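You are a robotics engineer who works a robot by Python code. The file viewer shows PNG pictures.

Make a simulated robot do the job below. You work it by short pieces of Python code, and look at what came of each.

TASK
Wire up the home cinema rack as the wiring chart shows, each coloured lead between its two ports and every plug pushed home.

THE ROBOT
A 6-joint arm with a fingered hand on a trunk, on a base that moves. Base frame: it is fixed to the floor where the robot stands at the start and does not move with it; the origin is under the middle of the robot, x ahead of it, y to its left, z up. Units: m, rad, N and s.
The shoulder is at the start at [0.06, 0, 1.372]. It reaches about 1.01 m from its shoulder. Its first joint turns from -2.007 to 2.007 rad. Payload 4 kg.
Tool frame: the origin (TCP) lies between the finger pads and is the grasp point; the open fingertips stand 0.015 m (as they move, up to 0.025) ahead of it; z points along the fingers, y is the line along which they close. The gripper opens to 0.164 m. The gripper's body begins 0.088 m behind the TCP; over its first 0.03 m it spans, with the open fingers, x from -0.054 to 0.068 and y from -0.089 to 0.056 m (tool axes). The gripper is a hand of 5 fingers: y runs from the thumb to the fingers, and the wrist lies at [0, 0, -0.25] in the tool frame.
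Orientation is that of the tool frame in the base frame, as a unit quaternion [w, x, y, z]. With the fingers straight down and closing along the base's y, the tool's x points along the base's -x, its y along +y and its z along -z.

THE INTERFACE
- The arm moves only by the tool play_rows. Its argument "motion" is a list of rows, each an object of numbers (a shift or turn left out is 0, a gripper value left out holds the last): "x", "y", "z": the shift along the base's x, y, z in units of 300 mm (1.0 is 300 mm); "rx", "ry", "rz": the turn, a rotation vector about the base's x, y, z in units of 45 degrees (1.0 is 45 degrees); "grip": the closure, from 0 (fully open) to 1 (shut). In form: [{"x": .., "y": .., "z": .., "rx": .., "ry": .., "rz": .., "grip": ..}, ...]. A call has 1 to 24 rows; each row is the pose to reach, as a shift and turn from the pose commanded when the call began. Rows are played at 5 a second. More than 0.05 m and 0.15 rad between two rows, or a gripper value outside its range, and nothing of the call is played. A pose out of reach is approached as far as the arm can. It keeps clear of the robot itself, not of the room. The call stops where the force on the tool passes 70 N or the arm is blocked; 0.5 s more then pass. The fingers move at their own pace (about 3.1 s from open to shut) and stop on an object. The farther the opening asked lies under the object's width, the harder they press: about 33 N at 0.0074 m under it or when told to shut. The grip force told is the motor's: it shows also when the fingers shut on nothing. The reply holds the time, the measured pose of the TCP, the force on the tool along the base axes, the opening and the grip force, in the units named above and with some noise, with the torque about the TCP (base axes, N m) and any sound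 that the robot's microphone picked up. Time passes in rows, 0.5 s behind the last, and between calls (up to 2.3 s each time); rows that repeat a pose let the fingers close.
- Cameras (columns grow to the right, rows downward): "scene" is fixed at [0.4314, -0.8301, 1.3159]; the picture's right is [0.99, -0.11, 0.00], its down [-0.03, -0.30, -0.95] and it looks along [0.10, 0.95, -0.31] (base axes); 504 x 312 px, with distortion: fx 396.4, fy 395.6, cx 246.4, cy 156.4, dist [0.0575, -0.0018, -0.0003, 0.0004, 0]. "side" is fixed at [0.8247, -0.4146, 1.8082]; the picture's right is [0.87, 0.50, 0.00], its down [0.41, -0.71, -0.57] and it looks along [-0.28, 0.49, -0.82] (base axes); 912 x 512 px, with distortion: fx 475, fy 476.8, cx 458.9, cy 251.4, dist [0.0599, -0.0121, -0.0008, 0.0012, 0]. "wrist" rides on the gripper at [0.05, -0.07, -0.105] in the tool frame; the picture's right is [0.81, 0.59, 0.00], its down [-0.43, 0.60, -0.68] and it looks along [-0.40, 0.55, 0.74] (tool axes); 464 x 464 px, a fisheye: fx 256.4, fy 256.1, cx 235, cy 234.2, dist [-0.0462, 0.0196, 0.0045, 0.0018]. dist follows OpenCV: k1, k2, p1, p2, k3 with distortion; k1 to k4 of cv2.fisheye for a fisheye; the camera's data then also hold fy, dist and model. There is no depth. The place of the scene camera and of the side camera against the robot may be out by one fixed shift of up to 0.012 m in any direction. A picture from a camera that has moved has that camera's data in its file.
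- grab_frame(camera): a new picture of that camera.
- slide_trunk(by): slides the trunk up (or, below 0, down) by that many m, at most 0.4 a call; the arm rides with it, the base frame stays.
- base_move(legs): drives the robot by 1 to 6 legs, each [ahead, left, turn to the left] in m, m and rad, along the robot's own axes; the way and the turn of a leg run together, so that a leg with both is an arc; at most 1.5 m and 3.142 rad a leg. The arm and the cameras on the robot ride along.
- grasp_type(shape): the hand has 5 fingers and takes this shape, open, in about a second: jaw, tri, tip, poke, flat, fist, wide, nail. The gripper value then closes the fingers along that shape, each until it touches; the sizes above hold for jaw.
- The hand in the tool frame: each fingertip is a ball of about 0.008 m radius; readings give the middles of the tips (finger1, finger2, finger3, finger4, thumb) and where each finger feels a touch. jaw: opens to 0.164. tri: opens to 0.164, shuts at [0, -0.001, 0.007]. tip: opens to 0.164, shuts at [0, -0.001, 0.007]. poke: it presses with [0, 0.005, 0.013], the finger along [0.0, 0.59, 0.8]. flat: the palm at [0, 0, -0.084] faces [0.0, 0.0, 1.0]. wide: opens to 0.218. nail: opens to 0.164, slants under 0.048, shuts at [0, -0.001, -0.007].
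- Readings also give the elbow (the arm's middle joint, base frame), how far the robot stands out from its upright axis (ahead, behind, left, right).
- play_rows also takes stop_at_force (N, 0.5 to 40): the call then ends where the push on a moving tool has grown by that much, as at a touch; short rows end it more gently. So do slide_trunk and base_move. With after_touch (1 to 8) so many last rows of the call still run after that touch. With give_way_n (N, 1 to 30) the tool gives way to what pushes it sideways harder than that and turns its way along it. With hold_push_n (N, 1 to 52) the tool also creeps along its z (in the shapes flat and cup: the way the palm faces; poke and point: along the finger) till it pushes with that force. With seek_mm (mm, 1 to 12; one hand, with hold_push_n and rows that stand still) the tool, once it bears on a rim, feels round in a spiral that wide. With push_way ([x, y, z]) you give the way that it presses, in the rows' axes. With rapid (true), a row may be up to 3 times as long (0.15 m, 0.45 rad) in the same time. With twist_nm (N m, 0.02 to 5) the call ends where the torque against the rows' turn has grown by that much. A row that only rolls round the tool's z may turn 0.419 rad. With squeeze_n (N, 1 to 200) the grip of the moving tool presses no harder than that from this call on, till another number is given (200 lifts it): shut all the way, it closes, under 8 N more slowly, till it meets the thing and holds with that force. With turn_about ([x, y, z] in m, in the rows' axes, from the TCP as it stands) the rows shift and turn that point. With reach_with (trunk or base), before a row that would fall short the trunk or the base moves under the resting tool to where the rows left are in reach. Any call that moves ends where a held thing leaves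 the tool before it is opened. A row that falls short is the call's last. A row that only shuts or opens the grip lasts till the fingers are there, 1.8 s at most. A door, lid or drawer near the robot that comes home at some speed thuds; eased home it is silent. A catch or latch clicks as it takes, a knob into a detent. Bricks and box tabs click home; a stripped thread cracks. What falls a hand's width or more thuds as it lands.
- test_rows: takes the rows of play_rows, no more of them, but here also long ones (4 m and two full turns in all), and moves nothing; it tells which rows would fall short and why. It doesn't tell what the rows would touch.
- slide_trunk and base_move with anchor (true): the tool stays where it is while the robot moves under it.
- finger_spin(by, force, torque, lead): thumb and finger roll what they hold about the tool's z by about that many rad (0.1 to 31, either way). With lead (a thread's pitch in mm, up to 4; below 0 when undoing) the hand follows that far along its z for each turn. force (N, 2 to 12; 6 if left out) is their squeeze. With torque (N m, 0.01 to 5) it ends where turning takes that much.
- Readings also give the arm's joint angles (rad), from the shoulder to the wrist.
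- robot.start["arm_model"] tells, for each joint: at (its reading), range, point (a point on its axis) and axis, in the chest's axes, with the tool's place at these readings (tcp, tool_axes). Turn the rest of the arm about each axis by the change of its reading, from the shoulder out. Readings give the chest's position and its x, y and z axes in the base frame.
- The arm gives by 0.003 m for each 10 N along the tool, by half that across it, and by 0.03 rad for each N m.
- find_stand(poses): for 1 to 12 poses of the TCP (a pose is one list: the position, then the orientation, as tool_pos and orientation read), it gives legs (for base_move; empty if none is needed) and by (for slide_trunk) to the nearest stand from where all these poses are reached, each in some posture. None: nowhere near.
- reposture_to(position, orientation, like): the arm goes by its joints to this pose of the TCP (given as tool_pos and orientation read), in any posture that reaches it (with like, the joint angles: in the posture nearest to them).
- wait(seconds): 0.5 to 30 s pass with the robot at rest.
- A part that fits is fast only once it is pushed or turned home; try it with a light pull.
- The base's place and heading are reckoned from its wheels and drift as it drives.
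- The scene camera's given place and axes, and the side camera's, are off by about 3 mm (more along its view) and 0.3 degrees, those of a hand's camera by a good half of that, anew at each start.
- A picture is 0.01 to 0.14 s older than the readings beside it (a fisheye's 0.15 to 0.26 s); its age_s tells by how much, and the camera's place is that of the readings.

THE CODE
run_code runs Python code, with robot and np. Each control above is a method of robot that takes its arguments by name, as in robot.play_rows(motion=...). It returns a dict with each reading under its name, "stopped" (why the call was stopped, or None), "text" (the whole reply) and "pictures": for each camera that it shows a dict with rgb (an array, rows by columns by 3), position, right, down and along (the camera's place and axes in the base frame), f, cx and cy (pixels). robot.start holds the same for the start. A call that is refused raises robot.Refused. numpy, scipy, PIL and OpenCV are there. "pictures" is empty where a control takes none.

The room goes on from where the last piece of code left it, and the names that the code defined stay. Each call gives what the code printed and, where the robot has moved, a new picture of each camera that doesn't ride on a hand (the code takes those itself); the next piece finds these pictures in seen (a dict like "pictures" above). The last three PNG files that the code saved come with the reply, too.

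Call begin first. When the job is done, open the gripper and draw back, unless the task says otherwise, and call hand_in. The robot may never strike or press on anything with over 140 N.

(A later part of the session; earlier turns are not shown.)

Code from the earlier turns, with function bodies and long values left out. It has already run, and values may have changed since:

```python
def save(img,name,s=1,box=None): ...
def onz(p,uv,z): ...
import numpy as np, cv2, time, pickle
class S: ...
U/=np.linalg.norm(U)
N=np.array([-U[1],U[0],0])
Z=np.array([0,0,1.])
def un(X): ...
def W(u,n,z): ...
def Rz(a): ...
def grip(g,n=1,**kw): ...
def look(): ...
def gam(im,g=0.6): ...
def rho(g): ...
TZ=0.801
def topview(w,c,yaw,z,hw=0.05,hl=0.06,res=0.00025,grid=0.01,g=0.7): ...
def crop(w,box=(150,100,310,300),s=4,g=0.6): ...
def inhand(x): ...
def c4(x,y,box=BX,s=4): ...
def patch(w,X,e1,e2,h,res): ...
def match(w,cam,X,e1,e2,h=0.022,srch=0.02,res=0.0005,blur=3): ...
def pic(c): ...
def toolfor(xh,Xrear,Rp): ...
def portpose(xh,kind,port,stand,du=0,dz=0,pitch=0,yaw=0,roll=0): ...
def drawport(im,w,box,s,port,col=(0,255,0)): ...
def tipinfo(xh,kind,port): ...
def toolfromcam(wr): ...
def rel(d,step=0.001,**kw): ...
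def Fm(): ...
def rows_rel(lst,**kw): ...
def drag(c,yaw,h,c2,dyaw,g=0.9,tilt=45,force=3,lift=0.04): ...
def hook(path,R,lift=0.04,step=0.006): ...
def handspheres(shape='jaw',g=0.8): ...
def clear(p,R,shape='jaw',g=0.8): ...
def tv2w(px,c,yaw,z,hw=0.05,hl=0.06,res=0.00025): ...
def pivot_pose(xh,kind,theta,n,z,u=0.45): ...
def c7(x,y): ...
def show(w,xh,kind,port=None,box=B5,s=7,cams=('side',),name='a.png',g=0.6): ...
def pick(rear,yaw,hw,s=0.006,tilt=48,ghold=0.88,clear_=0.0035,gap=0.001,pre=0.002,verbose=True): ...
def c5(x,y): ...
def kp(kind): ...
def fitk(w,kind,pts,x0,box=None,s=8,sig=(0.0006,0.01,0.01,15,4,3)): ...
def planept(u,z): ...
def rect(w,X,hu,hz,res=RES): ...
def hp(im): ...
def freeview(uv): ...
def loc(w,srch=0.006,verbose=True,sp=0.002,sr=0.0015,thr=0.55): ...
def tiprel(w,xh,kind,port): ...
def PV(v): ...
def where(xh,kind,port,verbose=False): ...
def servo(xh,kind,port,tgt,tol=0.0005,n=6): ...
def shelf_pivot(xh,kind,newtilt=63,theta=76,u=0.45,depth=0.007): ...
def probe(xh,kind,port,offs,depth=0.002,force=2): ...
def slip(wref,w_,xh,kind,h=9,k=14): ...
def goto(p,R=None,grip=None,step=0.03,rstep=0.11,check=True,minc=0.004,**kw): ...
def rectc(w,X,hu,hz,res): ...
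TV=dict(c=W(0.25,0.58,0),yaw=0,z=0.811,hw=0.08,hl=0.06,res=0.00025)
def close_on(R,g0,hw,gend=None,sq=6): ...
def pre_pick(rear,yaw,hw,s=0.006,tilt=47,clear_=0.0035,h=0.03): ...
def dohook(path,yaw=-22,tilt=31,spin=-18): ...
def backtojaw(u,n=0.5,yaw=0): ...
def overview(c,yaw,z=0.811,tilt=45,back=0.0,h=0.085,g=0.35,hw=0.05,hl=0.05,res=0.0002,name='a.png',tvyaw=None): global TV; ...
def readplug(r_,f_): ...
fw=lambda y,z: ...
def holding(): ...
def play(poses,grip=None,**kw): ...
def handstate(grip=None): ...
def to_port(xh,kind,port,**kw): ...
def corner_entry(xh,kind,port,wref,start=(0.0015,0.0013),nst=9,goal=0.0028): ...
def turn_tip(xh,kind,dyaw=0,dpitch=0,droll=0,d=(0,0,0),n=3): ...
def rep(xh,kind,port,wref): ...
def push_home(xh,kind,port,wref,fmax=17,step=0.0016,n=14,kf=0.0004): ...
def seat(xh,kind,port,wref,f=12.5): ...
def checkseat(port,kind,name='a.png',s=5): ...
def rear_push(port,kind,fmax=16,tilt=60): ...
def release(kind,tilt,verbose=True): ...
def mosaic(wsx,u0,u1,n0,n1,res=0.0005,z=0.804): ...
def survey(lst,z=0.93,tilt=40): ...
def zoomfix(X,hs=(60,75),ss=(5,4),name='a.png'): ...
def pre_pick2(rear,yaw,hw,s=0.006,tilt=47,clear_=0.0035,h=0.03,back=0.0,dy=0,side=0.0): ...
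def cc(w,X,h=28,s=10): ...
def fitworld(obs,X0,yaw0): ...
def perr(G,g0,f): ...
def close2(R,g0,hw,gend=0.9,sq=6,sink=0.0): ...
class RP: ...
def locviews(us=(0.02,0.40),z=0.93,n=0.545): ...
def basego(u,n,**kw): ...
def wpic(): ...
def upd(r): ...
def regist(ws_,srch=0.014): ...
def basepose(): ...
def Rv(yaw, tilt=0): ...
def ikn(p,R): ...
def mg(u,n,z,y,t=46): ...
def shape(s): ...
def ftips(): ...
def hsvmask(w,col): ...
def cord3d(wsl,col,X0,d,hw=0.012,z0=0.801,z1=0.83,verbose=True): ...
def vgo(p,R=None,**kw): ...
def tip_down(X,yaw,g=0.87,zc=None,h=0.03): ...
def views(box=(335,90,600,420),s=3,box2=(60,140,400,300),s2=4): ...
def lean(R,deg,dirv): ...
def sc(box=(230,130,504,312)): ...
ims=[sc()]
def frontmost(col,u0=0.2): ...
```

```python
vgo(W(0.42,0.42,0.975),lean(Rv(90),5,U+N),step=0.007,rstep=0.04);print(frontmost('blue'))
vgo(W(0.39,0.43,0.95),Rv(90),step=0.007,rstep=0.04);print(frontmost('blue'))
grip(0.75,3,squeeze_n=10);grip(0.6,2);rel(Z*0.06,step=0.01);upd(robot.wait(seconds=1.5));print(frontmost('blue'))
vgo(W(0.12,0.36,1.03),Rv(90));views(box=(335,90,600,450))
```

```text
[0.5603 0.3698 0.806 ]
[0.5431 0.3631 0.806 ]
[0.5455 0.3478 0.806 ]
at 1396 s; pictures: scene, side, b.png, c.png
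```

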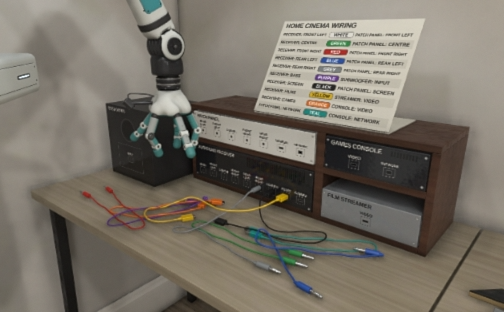

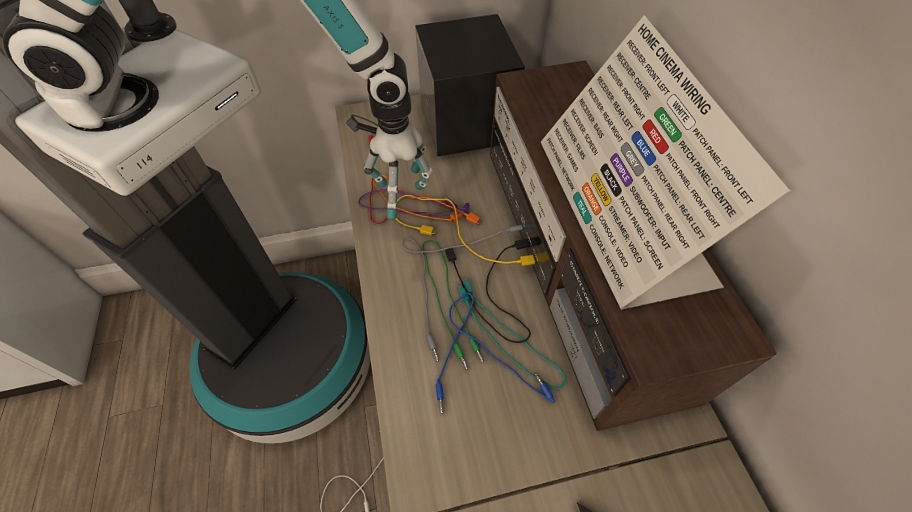

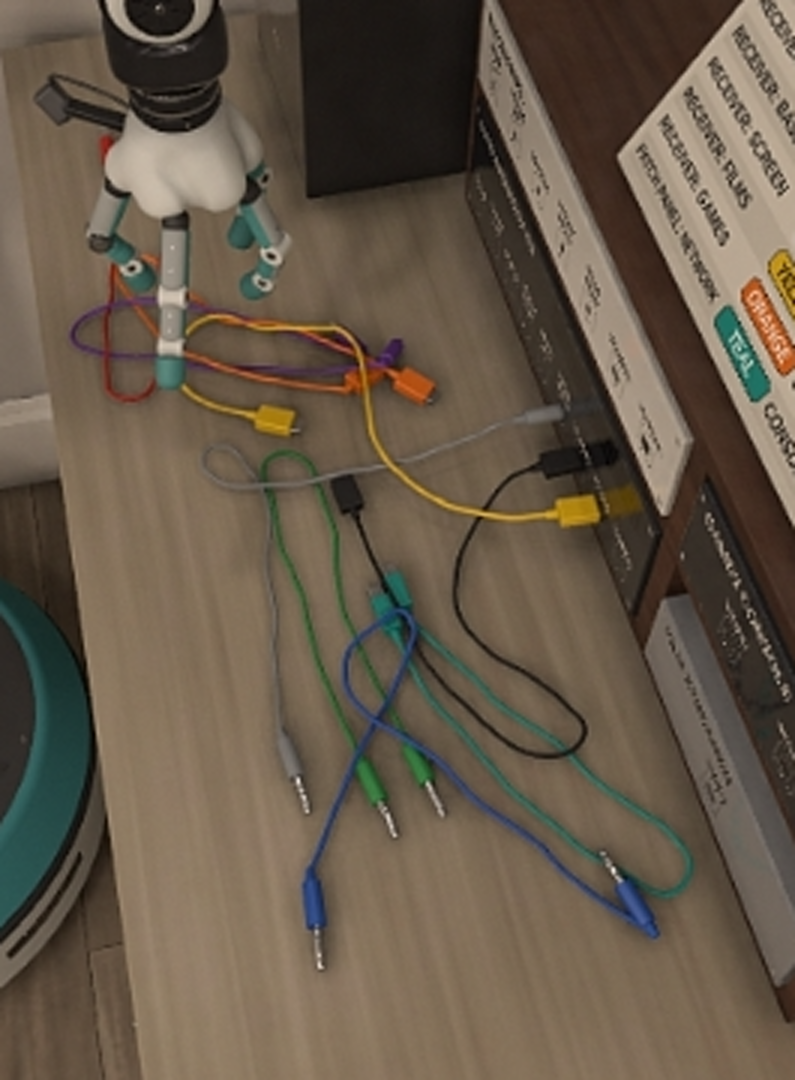

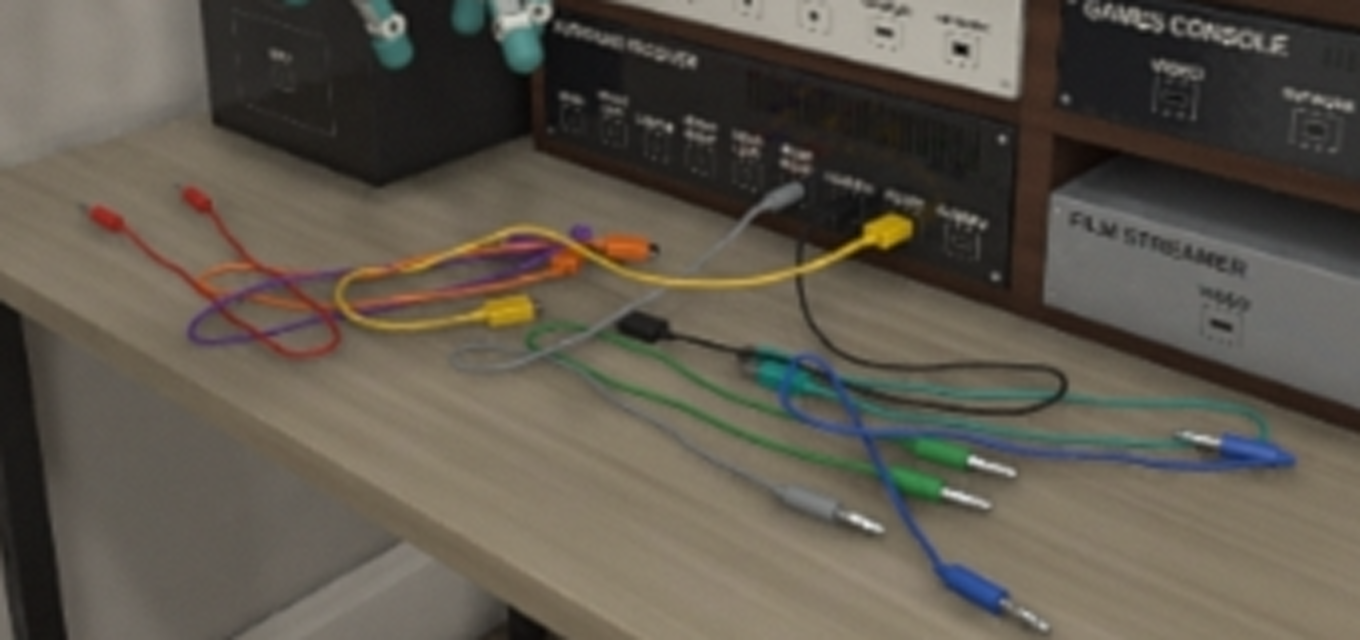

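```python
grip(0.0,1,squeeze_n=10);grip(0,1)
def vlook(c,yaw=90,h=0.075,z=0.808,hw=0.1,hl=0.07,res=0.00016,name='a.png',tvyaw=0):
    global TV
    R=Rv(yaw);p=np.array([c[0],c[1],TZ+h])-R@np.array([0.0,-0.0,0]);vgo(p,R,step=0.025);w=look()
    TV=dict(c=np.array(c),yaw=tvyaw,z=z,hw=hw,hl=hl,res=res);save(topview(w,**TV),name);return w
w1=vlook(W(0.045,0.48,0.808),hw=0.07,hl=0.08,name='a.png',res=0.00016)
w2=vlook(W(0.0,0.34,0.806),hw=0.11,hl=0.1,name='b.png',res=0.0002,h=0.10)
```

```text
at 1403 s; pictures: scene, side, a.png, b.png
```

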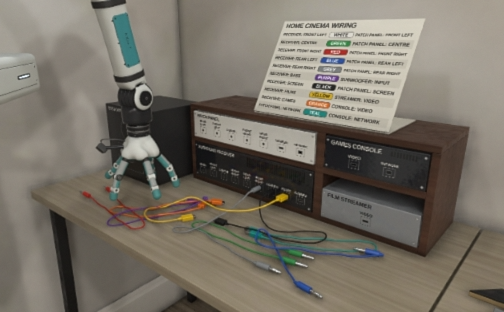

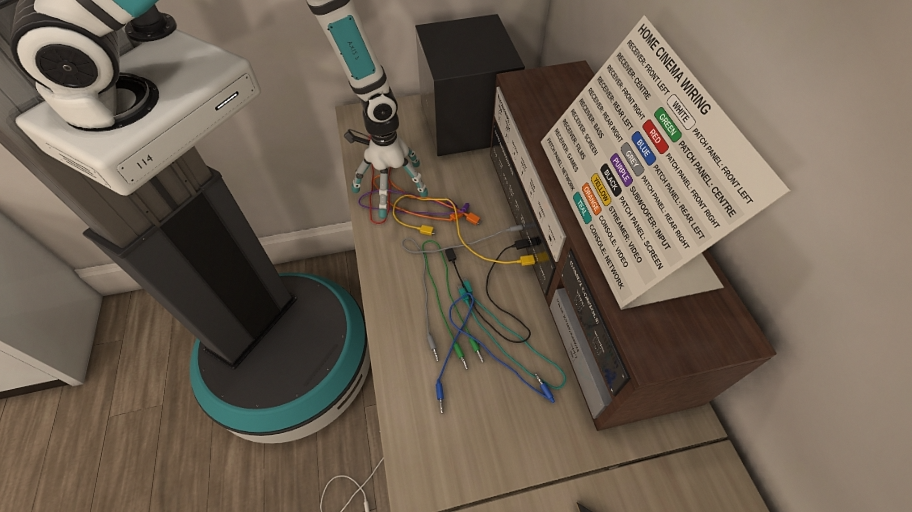

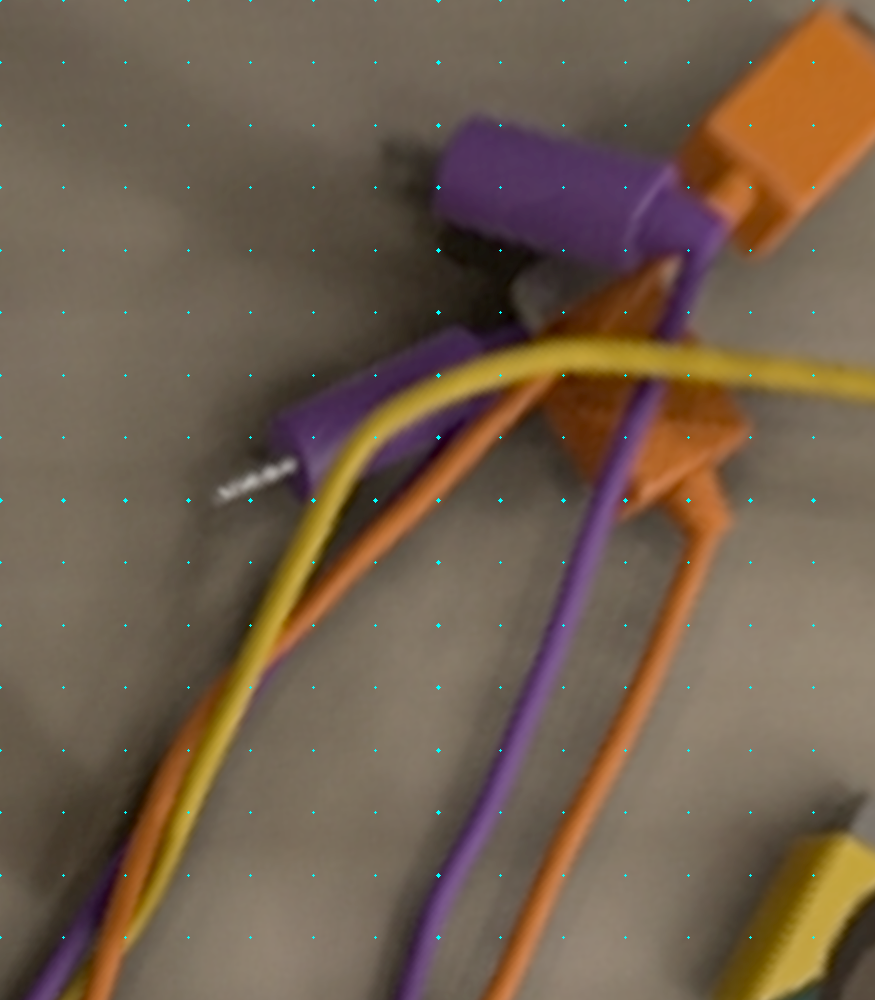

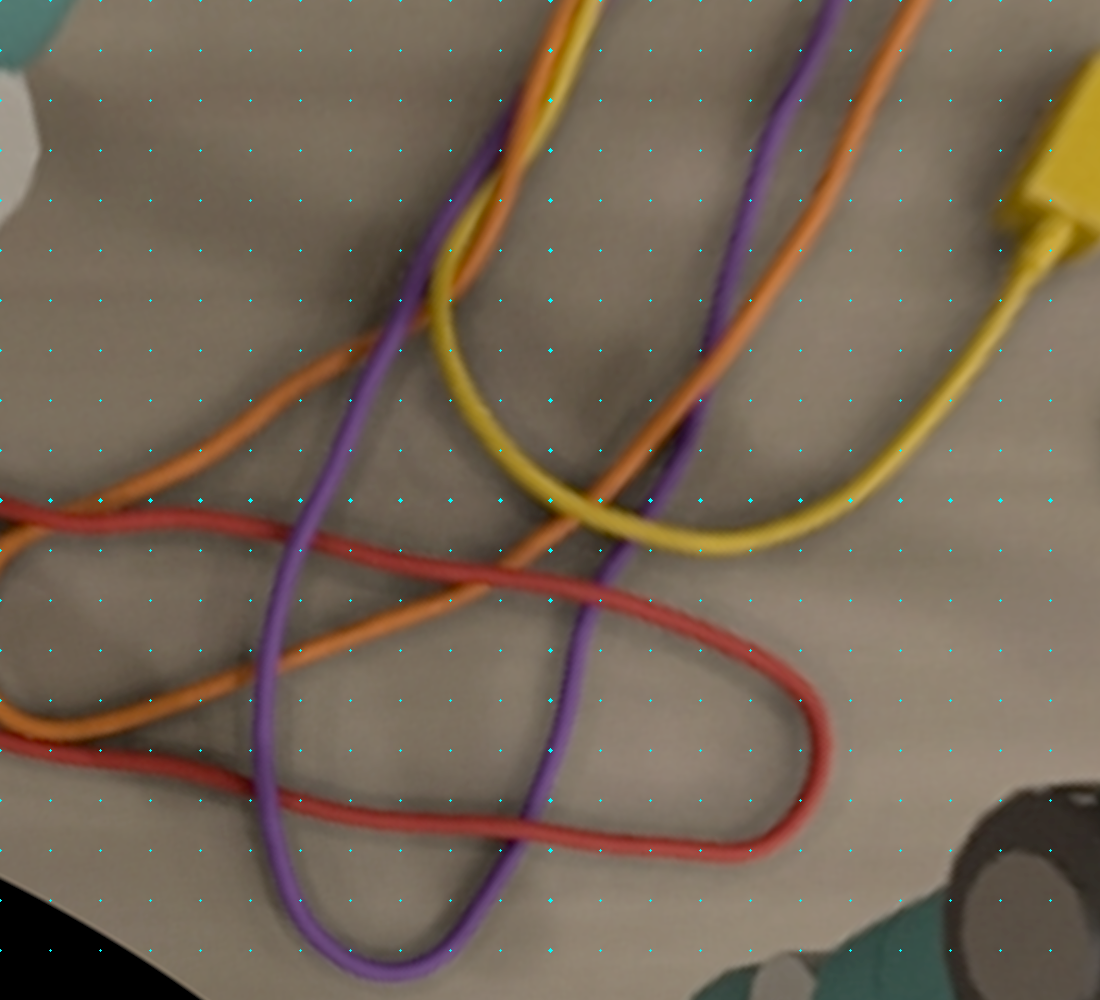

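```python
vgo(W(0.09,0.33,0.90),Rv(90));w3=look();vgo(W(-0.04,0.33,0.90),Rv(90));w4=look()
print([np.round(un(w_['position']),3).tolist() for w_ in (w1,w2,w3,w4)])
for u,n,d in [(-0.040,0.353,N),(-0.046,0.34,N),(-0.054,0.32,N),(-0.057,0.305,N),(-0.057,0.29,N),(-0.055,0.27,N),(-0.05,0.256,N-U*0.5),(-0.031,0.246,U)]:
    cord3d([w1,w2,w3,w4],'purple',W(u,n,0),d)
```

```text
[[-0.007, 0.411, 0.984], [-0.046, 0.271, 1.004], [0.037, 0.259, 1.006], [-0.087, 0.262, 1.003]]
[-0.0392  0.353   0.8126] score 2.24 of 4
[-0.0448  0.34    0.8134] score 2.27 of 4
[-0.0528  0.32    0.8142] score 2.36 of 4
[-0.0562  0.305   0.8134] score 1.89 of 4
[-0.057   0.29    0.8114] score 2.39 of 4
[-0.0542  0.27    0.8102] score 2.46 of 4
[-0.0493  0.2564  0.8058] score 1.59 of 4
[-0.031   0.2484  0.8282] score 1.58 of 4
at 1408 s; pictures: scene, side
```

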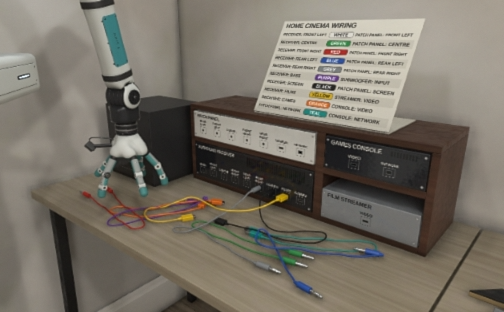

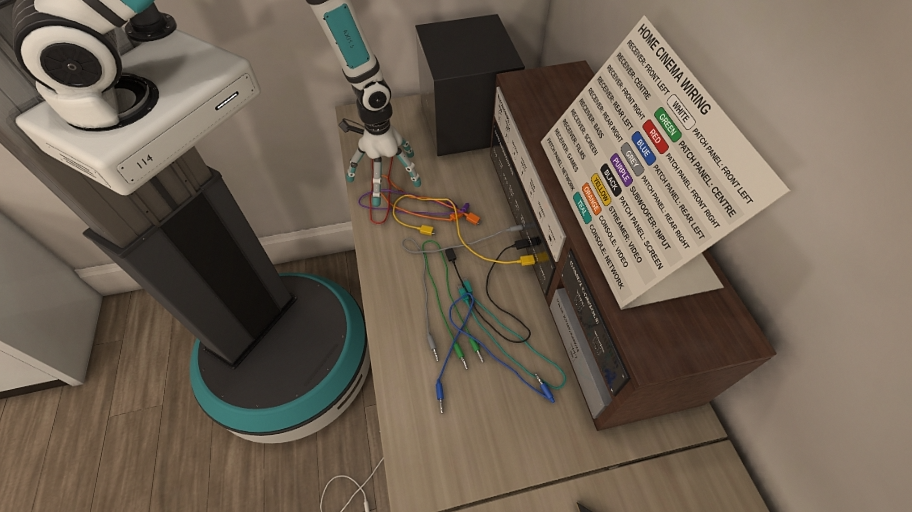

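```python
grip(0.91,1,squeeze_n=10);grip(0.91,1);grip(0.91,1)
vgo(W(-0.04,0.35,0.90),Rv(30));vgo(W(-0.04,0.35,0.88),Rv(-23))
tip_down(W(-0.0408,0.349,0),-23,g=0.91);w_0=S.w
rows_rel([(Z*0.001,0.91)]*2);grip(1.0,3,squeeze_n=12);grip(1.0,2);w_a=look()
rel(Z*0.035,step=0.005);w_b=look();ftips();print(Fm())
save(np.hstack([crop(x_,(160,120,330,310),3,0.7) for x_ in (w_0,w_a,w_b)]),'a.png')
```

```text
down err [-0.1 -1.3  1.1] [-0.6  0.2  1. ]
tip [[113, -37, -11], [9, 12, 7], [-9, 12, 7], [-111, -36, -8], [-1, -14, 6]] 0.015 0.0 None
tip [[96, -31, 2], [5, 3, 10], [-5, 4, 10], [-98, -32, 0], [0, -4, 7]] 0.0001 11.7 None
[-0.3702  0.0731 -0.05  ]
at 1431 s; pictures: scene, side, a.png
```

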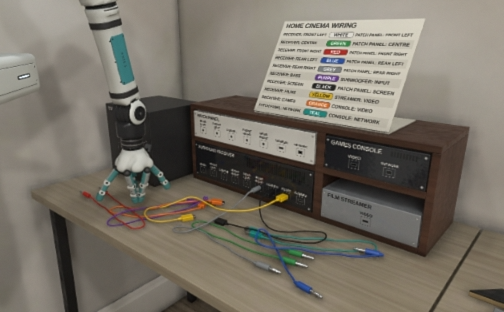

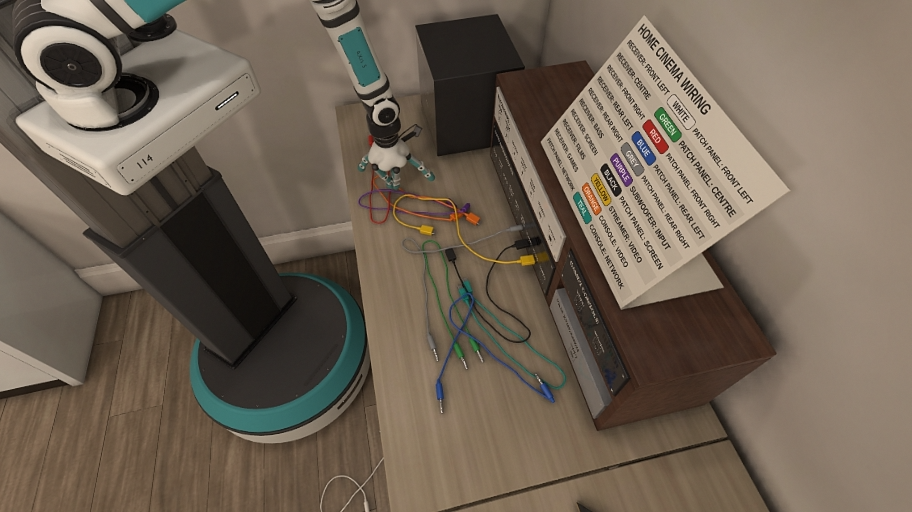

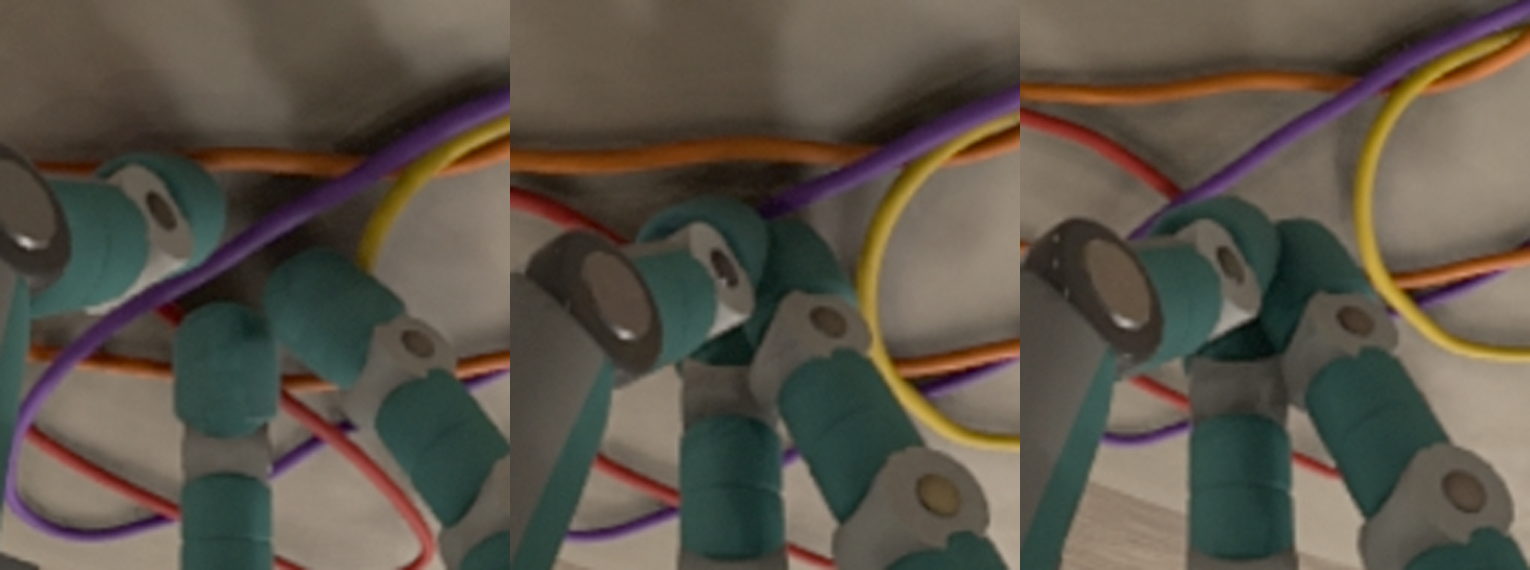

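```python
shape('nail');grip(0.88,1,squeeze_n=10);grip(0.88,1);grip(0.88,1);w5=look();ftips()
X=cord3d([w_b,w5,w3,w2],'purple',W(-0.04,0.35,0),N)
def nail_down(X,yaw,g=0.88,h=0.03,f=2.0):
    R=Rv(yaw);off=R@np.array([0,-0.0955*rho(g),-0.007]);P_=np.array([X[0],X[1],TZ+0.008])-off
    vgo(P_+Z*h,R);look();e=S.p-(P_+Z*h);e[2]=0
    vgo(P_+Z*0.016-e*0.7,R,step=0.005);look();e=S.p-P_;e[2]=0
    r=vgo(P_-Z*0.003-e*0.7,R,step=0.0012,stop_at_force=f);look();print('down err',np.round(un(S.p-P_)*1000,1),np.round(Fm(),1));ftips()
nail_down(W(-0.0425,0.347,0),-20,g=0.88);w_0=S.w
save(crop(w_0,(160,120,330,310),5,0.7),'a.png')
```

```text
nail [[109, -35, -8], [11, 14, -8], [-10, 15, -7], [-108, -34, -6], [0, -18, -7]] 0.0191 0.1 None
[-0.042   0.35    0.8086] score 3.14 of 4
down err [1.7 0.7 0.2] [0.2 0.5 2.2]
nail [[109, -35, -8], [10, 14, -8], [-10, 14, -9], [-108, -34, -6], [0, -18, -7]] 0.0189 0.1 None
at 1446 s; pictures: scene, side, a.png
```

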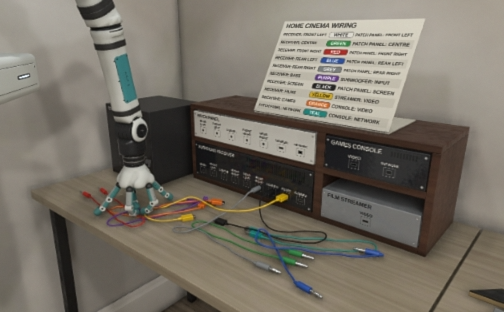

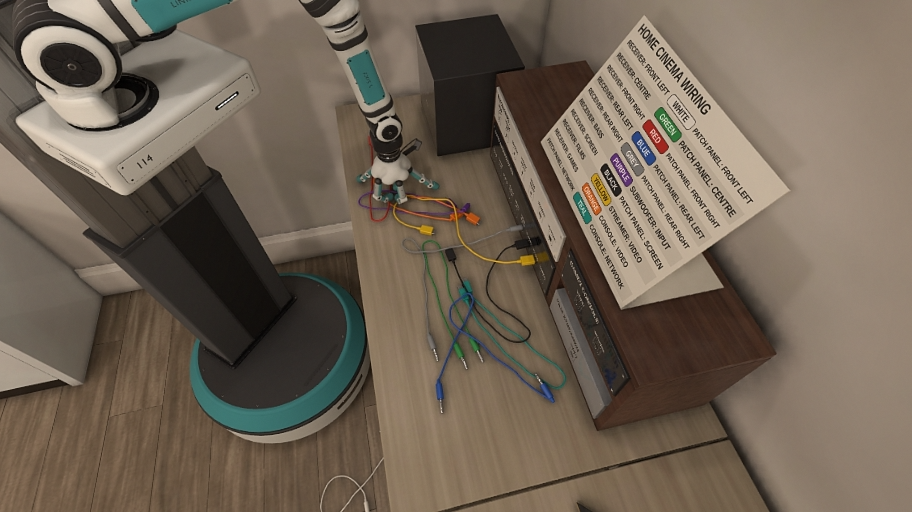

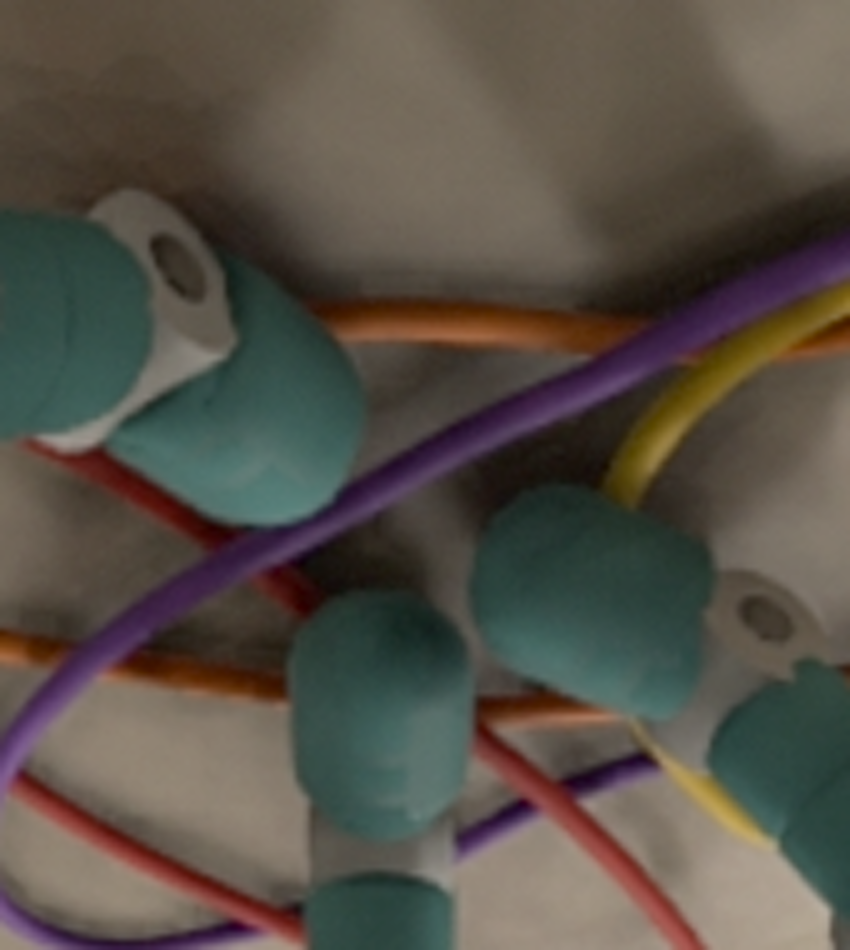

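```python
rows_rel([(-Z*0.0015,0.88)]*2);print(Fm())
rows_rel([(Z*0,g) for g in (0.91,0.94,0.96,0.98,0.98,0.99,0.99)],squeeze_n=5);w_a=look();ftips();print(Fm())
rel(Z*0.03,step=0.004);w_b=look();ftips();print(Fm())
save(np.hstack([crop(x_,(160,120,330,310),4,0.7) for x_ in (w_a,w_b)]),'a.png')
```

```text
[0.2377 1.4225 3.7   ]
nail [[105, -34, -4], [6, 8, -8], [-6, 8, -9], [-104, -33, -3], [0, -8, -8]] 0.0041 4.8 [[0.105, -0.0346, 0.0022], None, None, [-0.1033, -0.0329, 0.0028], None]
[-0.4865 -0.0509  5.57  ]
nail [[102, -32, -2], [6, 8, -8], [-6, 8, -8], [-98, -31, 1], [0, -8, -8]] 0.0041 4.9 None
[0.3844 0.1467 0.05  ]
at 1453 s; pictures: scene, side, a.png
```

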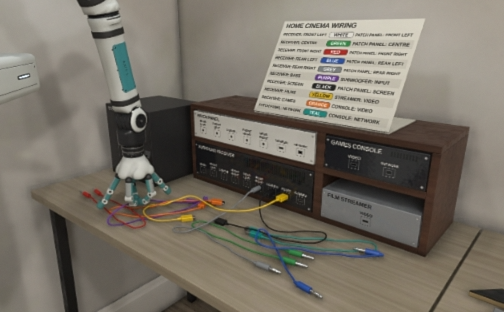

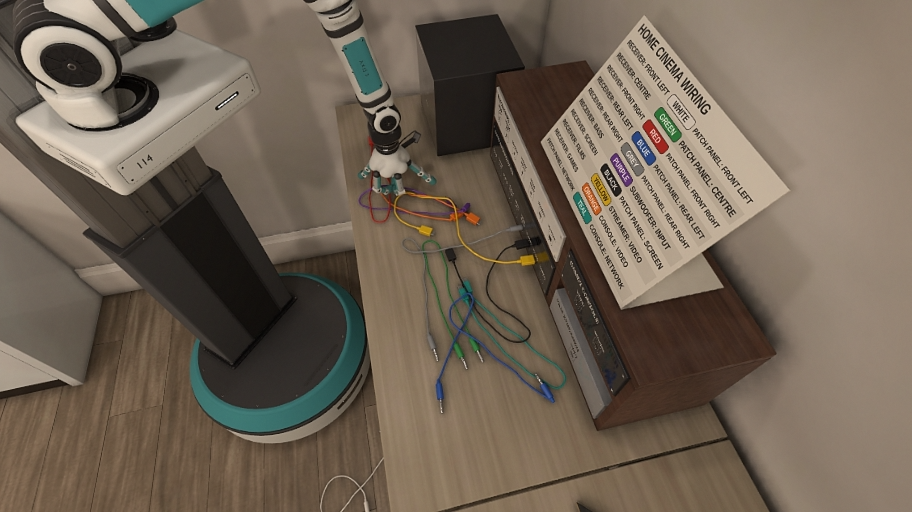

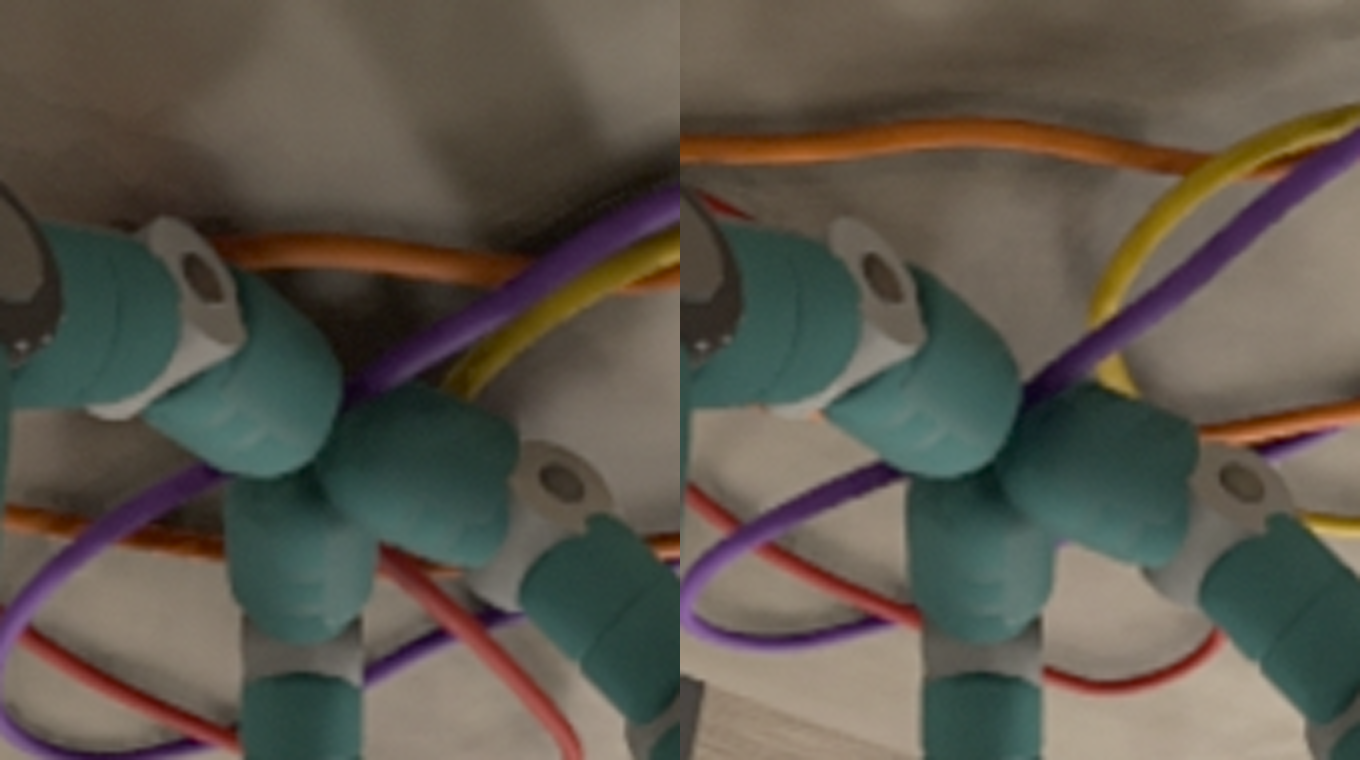

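```python
grip(1.0,3,squeeze_n=8);ftips()
vgo(W(-0.08,0.27,0.87),step=0.006);look();print(Fm());i1=pic('side')['rgb'][150:260,340:500]
vgo(W(-0.12,0.245,0.93),step=0.006);look();print(Fm());ftips();i2=pic('side')['rgb'][150:260,340:500]
save(np.hstack([i1,i2]),'a.png',5);save(gam(S.w['rgb'],0.7),'b.png',2)
```

```text
nail [[92, -30, 4], [6, 7, -9], [-6, 8, -9], [-99, -32, 1], [0, -7, -9]] 0.0033 8.2 None
[-0.1666 -0.3237 -0.5   ]
[-0.2425  0.2823 -0.18  ]
nail [[89, -30, 5], [6, 7, -9], [-6, 8, -7], [-98, -32, 1], [0, -7, -9]] 0.0028 7.9 None
at 1463 s; pictures: scene, side, a.png, b.png
```

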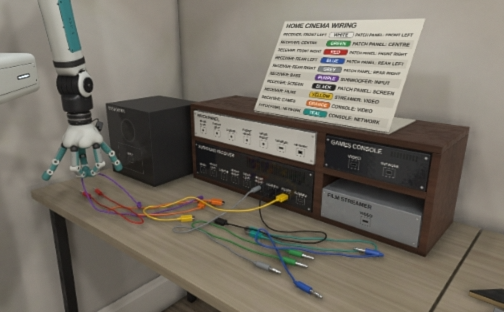

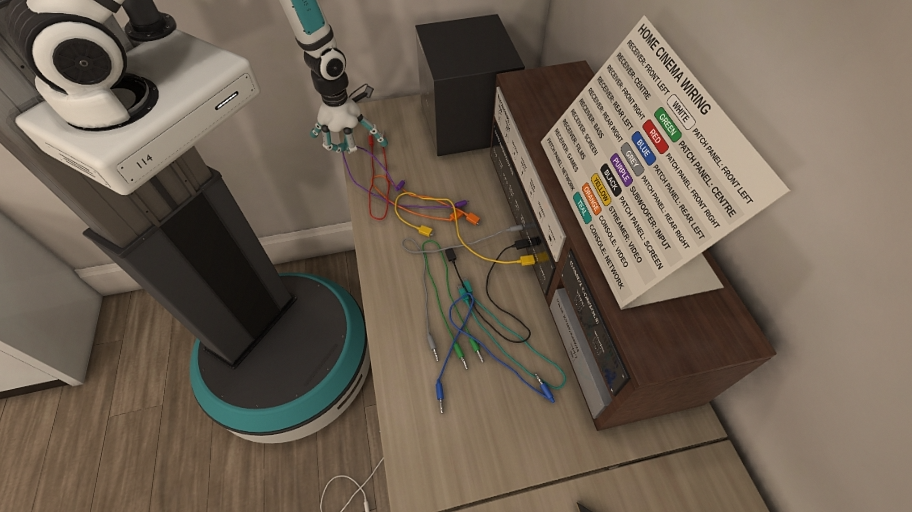

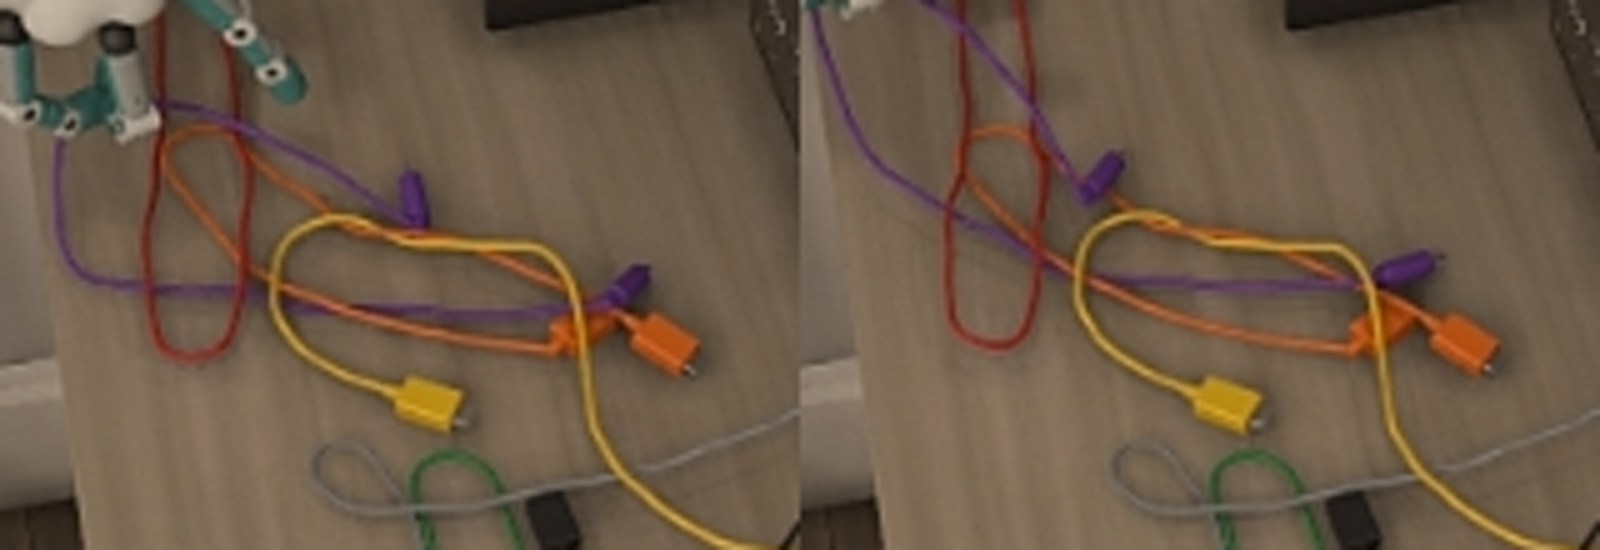

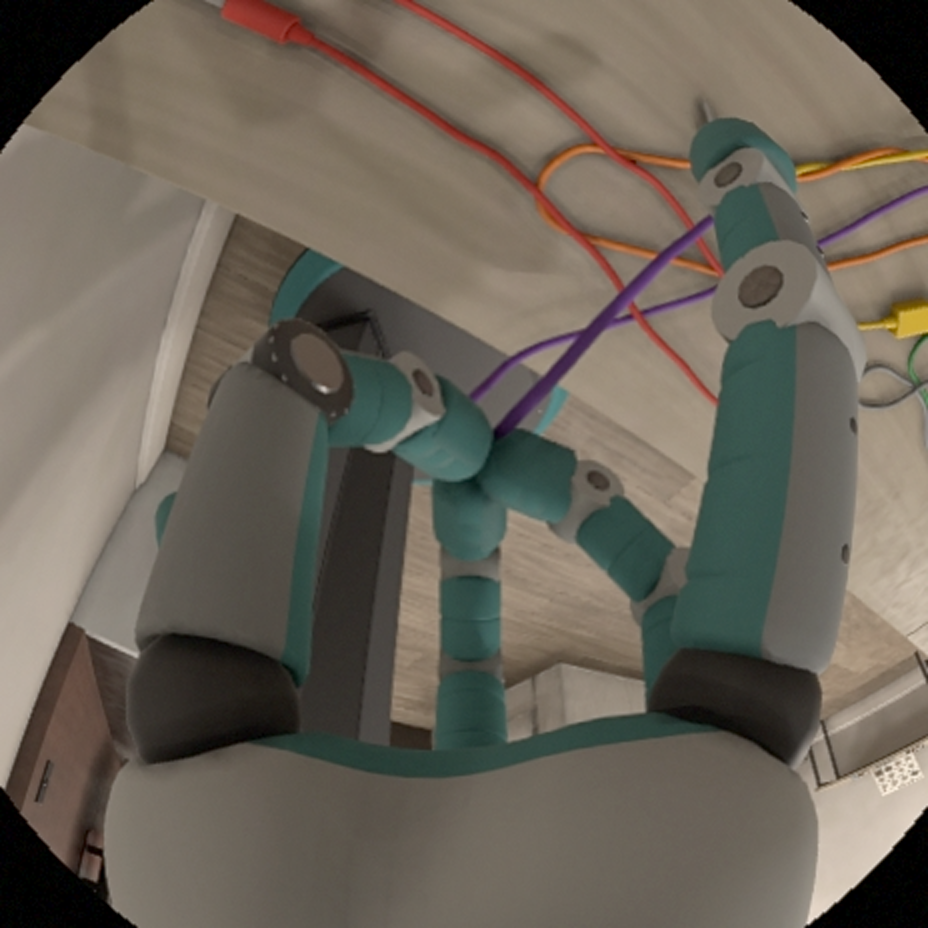

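```python
vgo(W(-0.155,0.235,0.95),step=0.004);look();print(Fm());i1=pic('side')['rgb'][140:260,340:500]
vgo(W(-0.19,0.235,0.965),step=0.004);look();print(Fm());ftips();i2=pic('side')['rgb'][140:260,340:500]
save(np.hstack([i1,i2]),'a.png',5)
```

```text
[ 0.2115 -0.1984 -0.2   ]
[ 0.0772  0.243  -0.8   ]
nail [[89, -30, 5], [5, 7, -8], [-6, 8, -7], [-98, -32, 1], [0, -7, -9]] 0.0029 8.4 None
at 1470 s; pictures: scene, side, a.png
```

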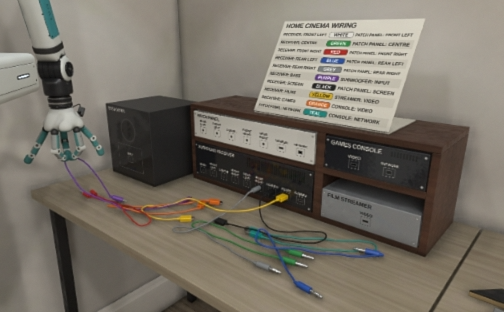

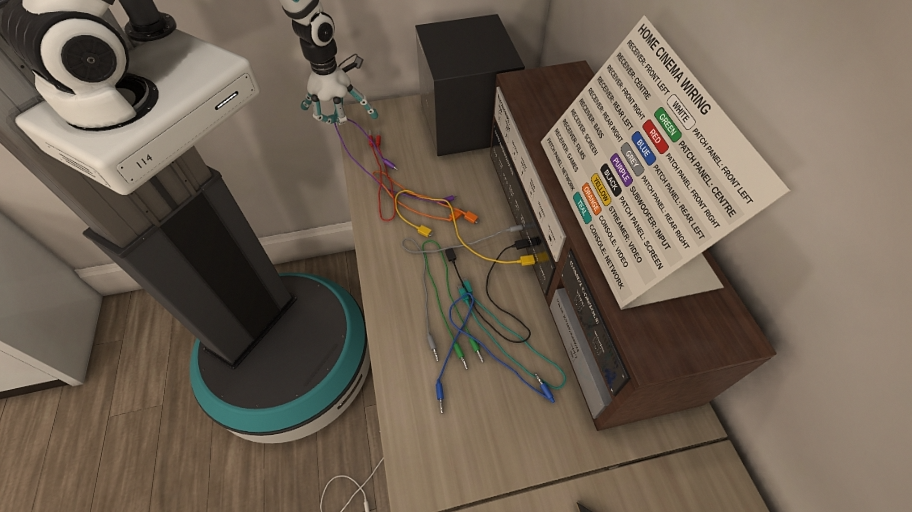

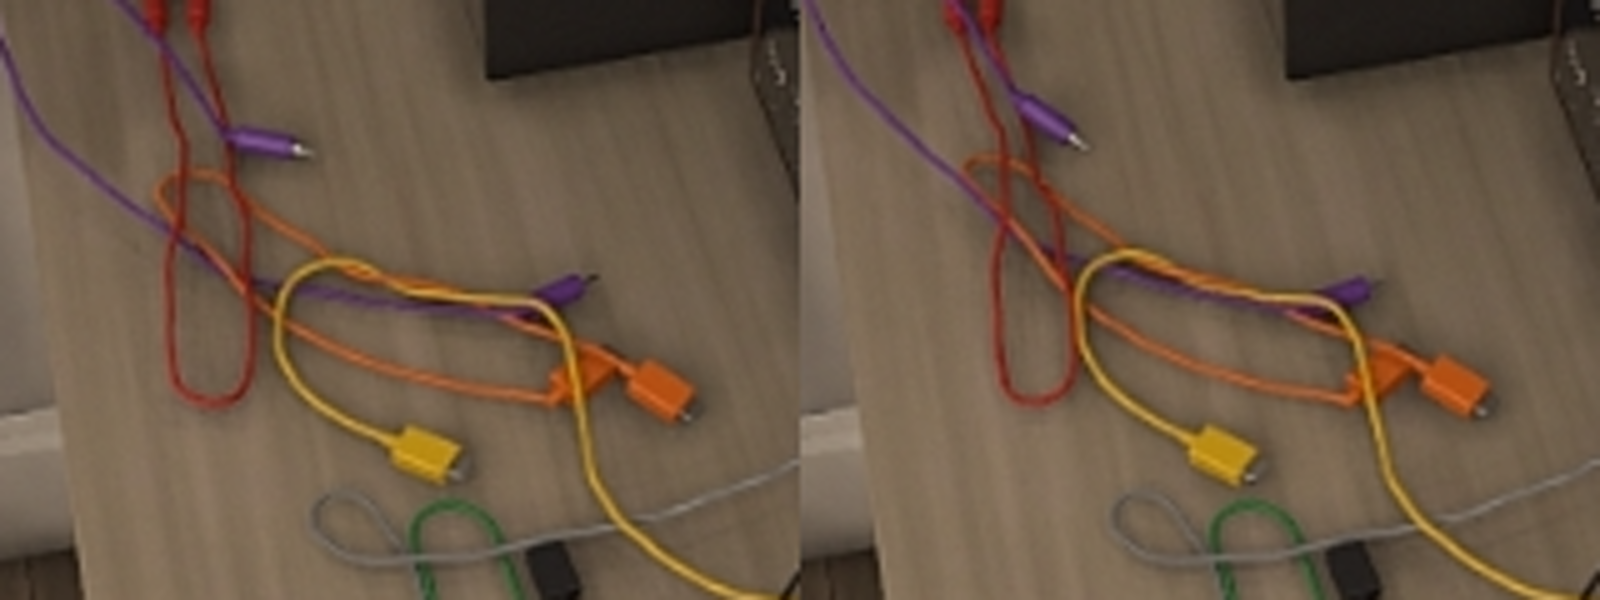

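```python
ims=[]
for p_ in [(-0.215,0.235,0.98),(-0.24,0.235,0.995)]:
    vgo(W(*p_),step=0.004);look();print(Fm());ims.append(pic('side')['rgb'][130:260,340:500])
ftips();save(np.hstack(ims),'a.png',5);save(pic('scene')['rgb'],'b.png',8,(70,165,250,240))
```

```text
[-0.015   0.0278 -0.29  ]
[ 0.2802  0.5324 -0.31  ]
nail [[89, -30, 5], [5, 7, -8], [-6, 8, -7], [-98, -32, 1], [0, -7, -9]] 0.0026 8.5 None
at 1476 s; pictures: scene, side, a.png, b.png
```

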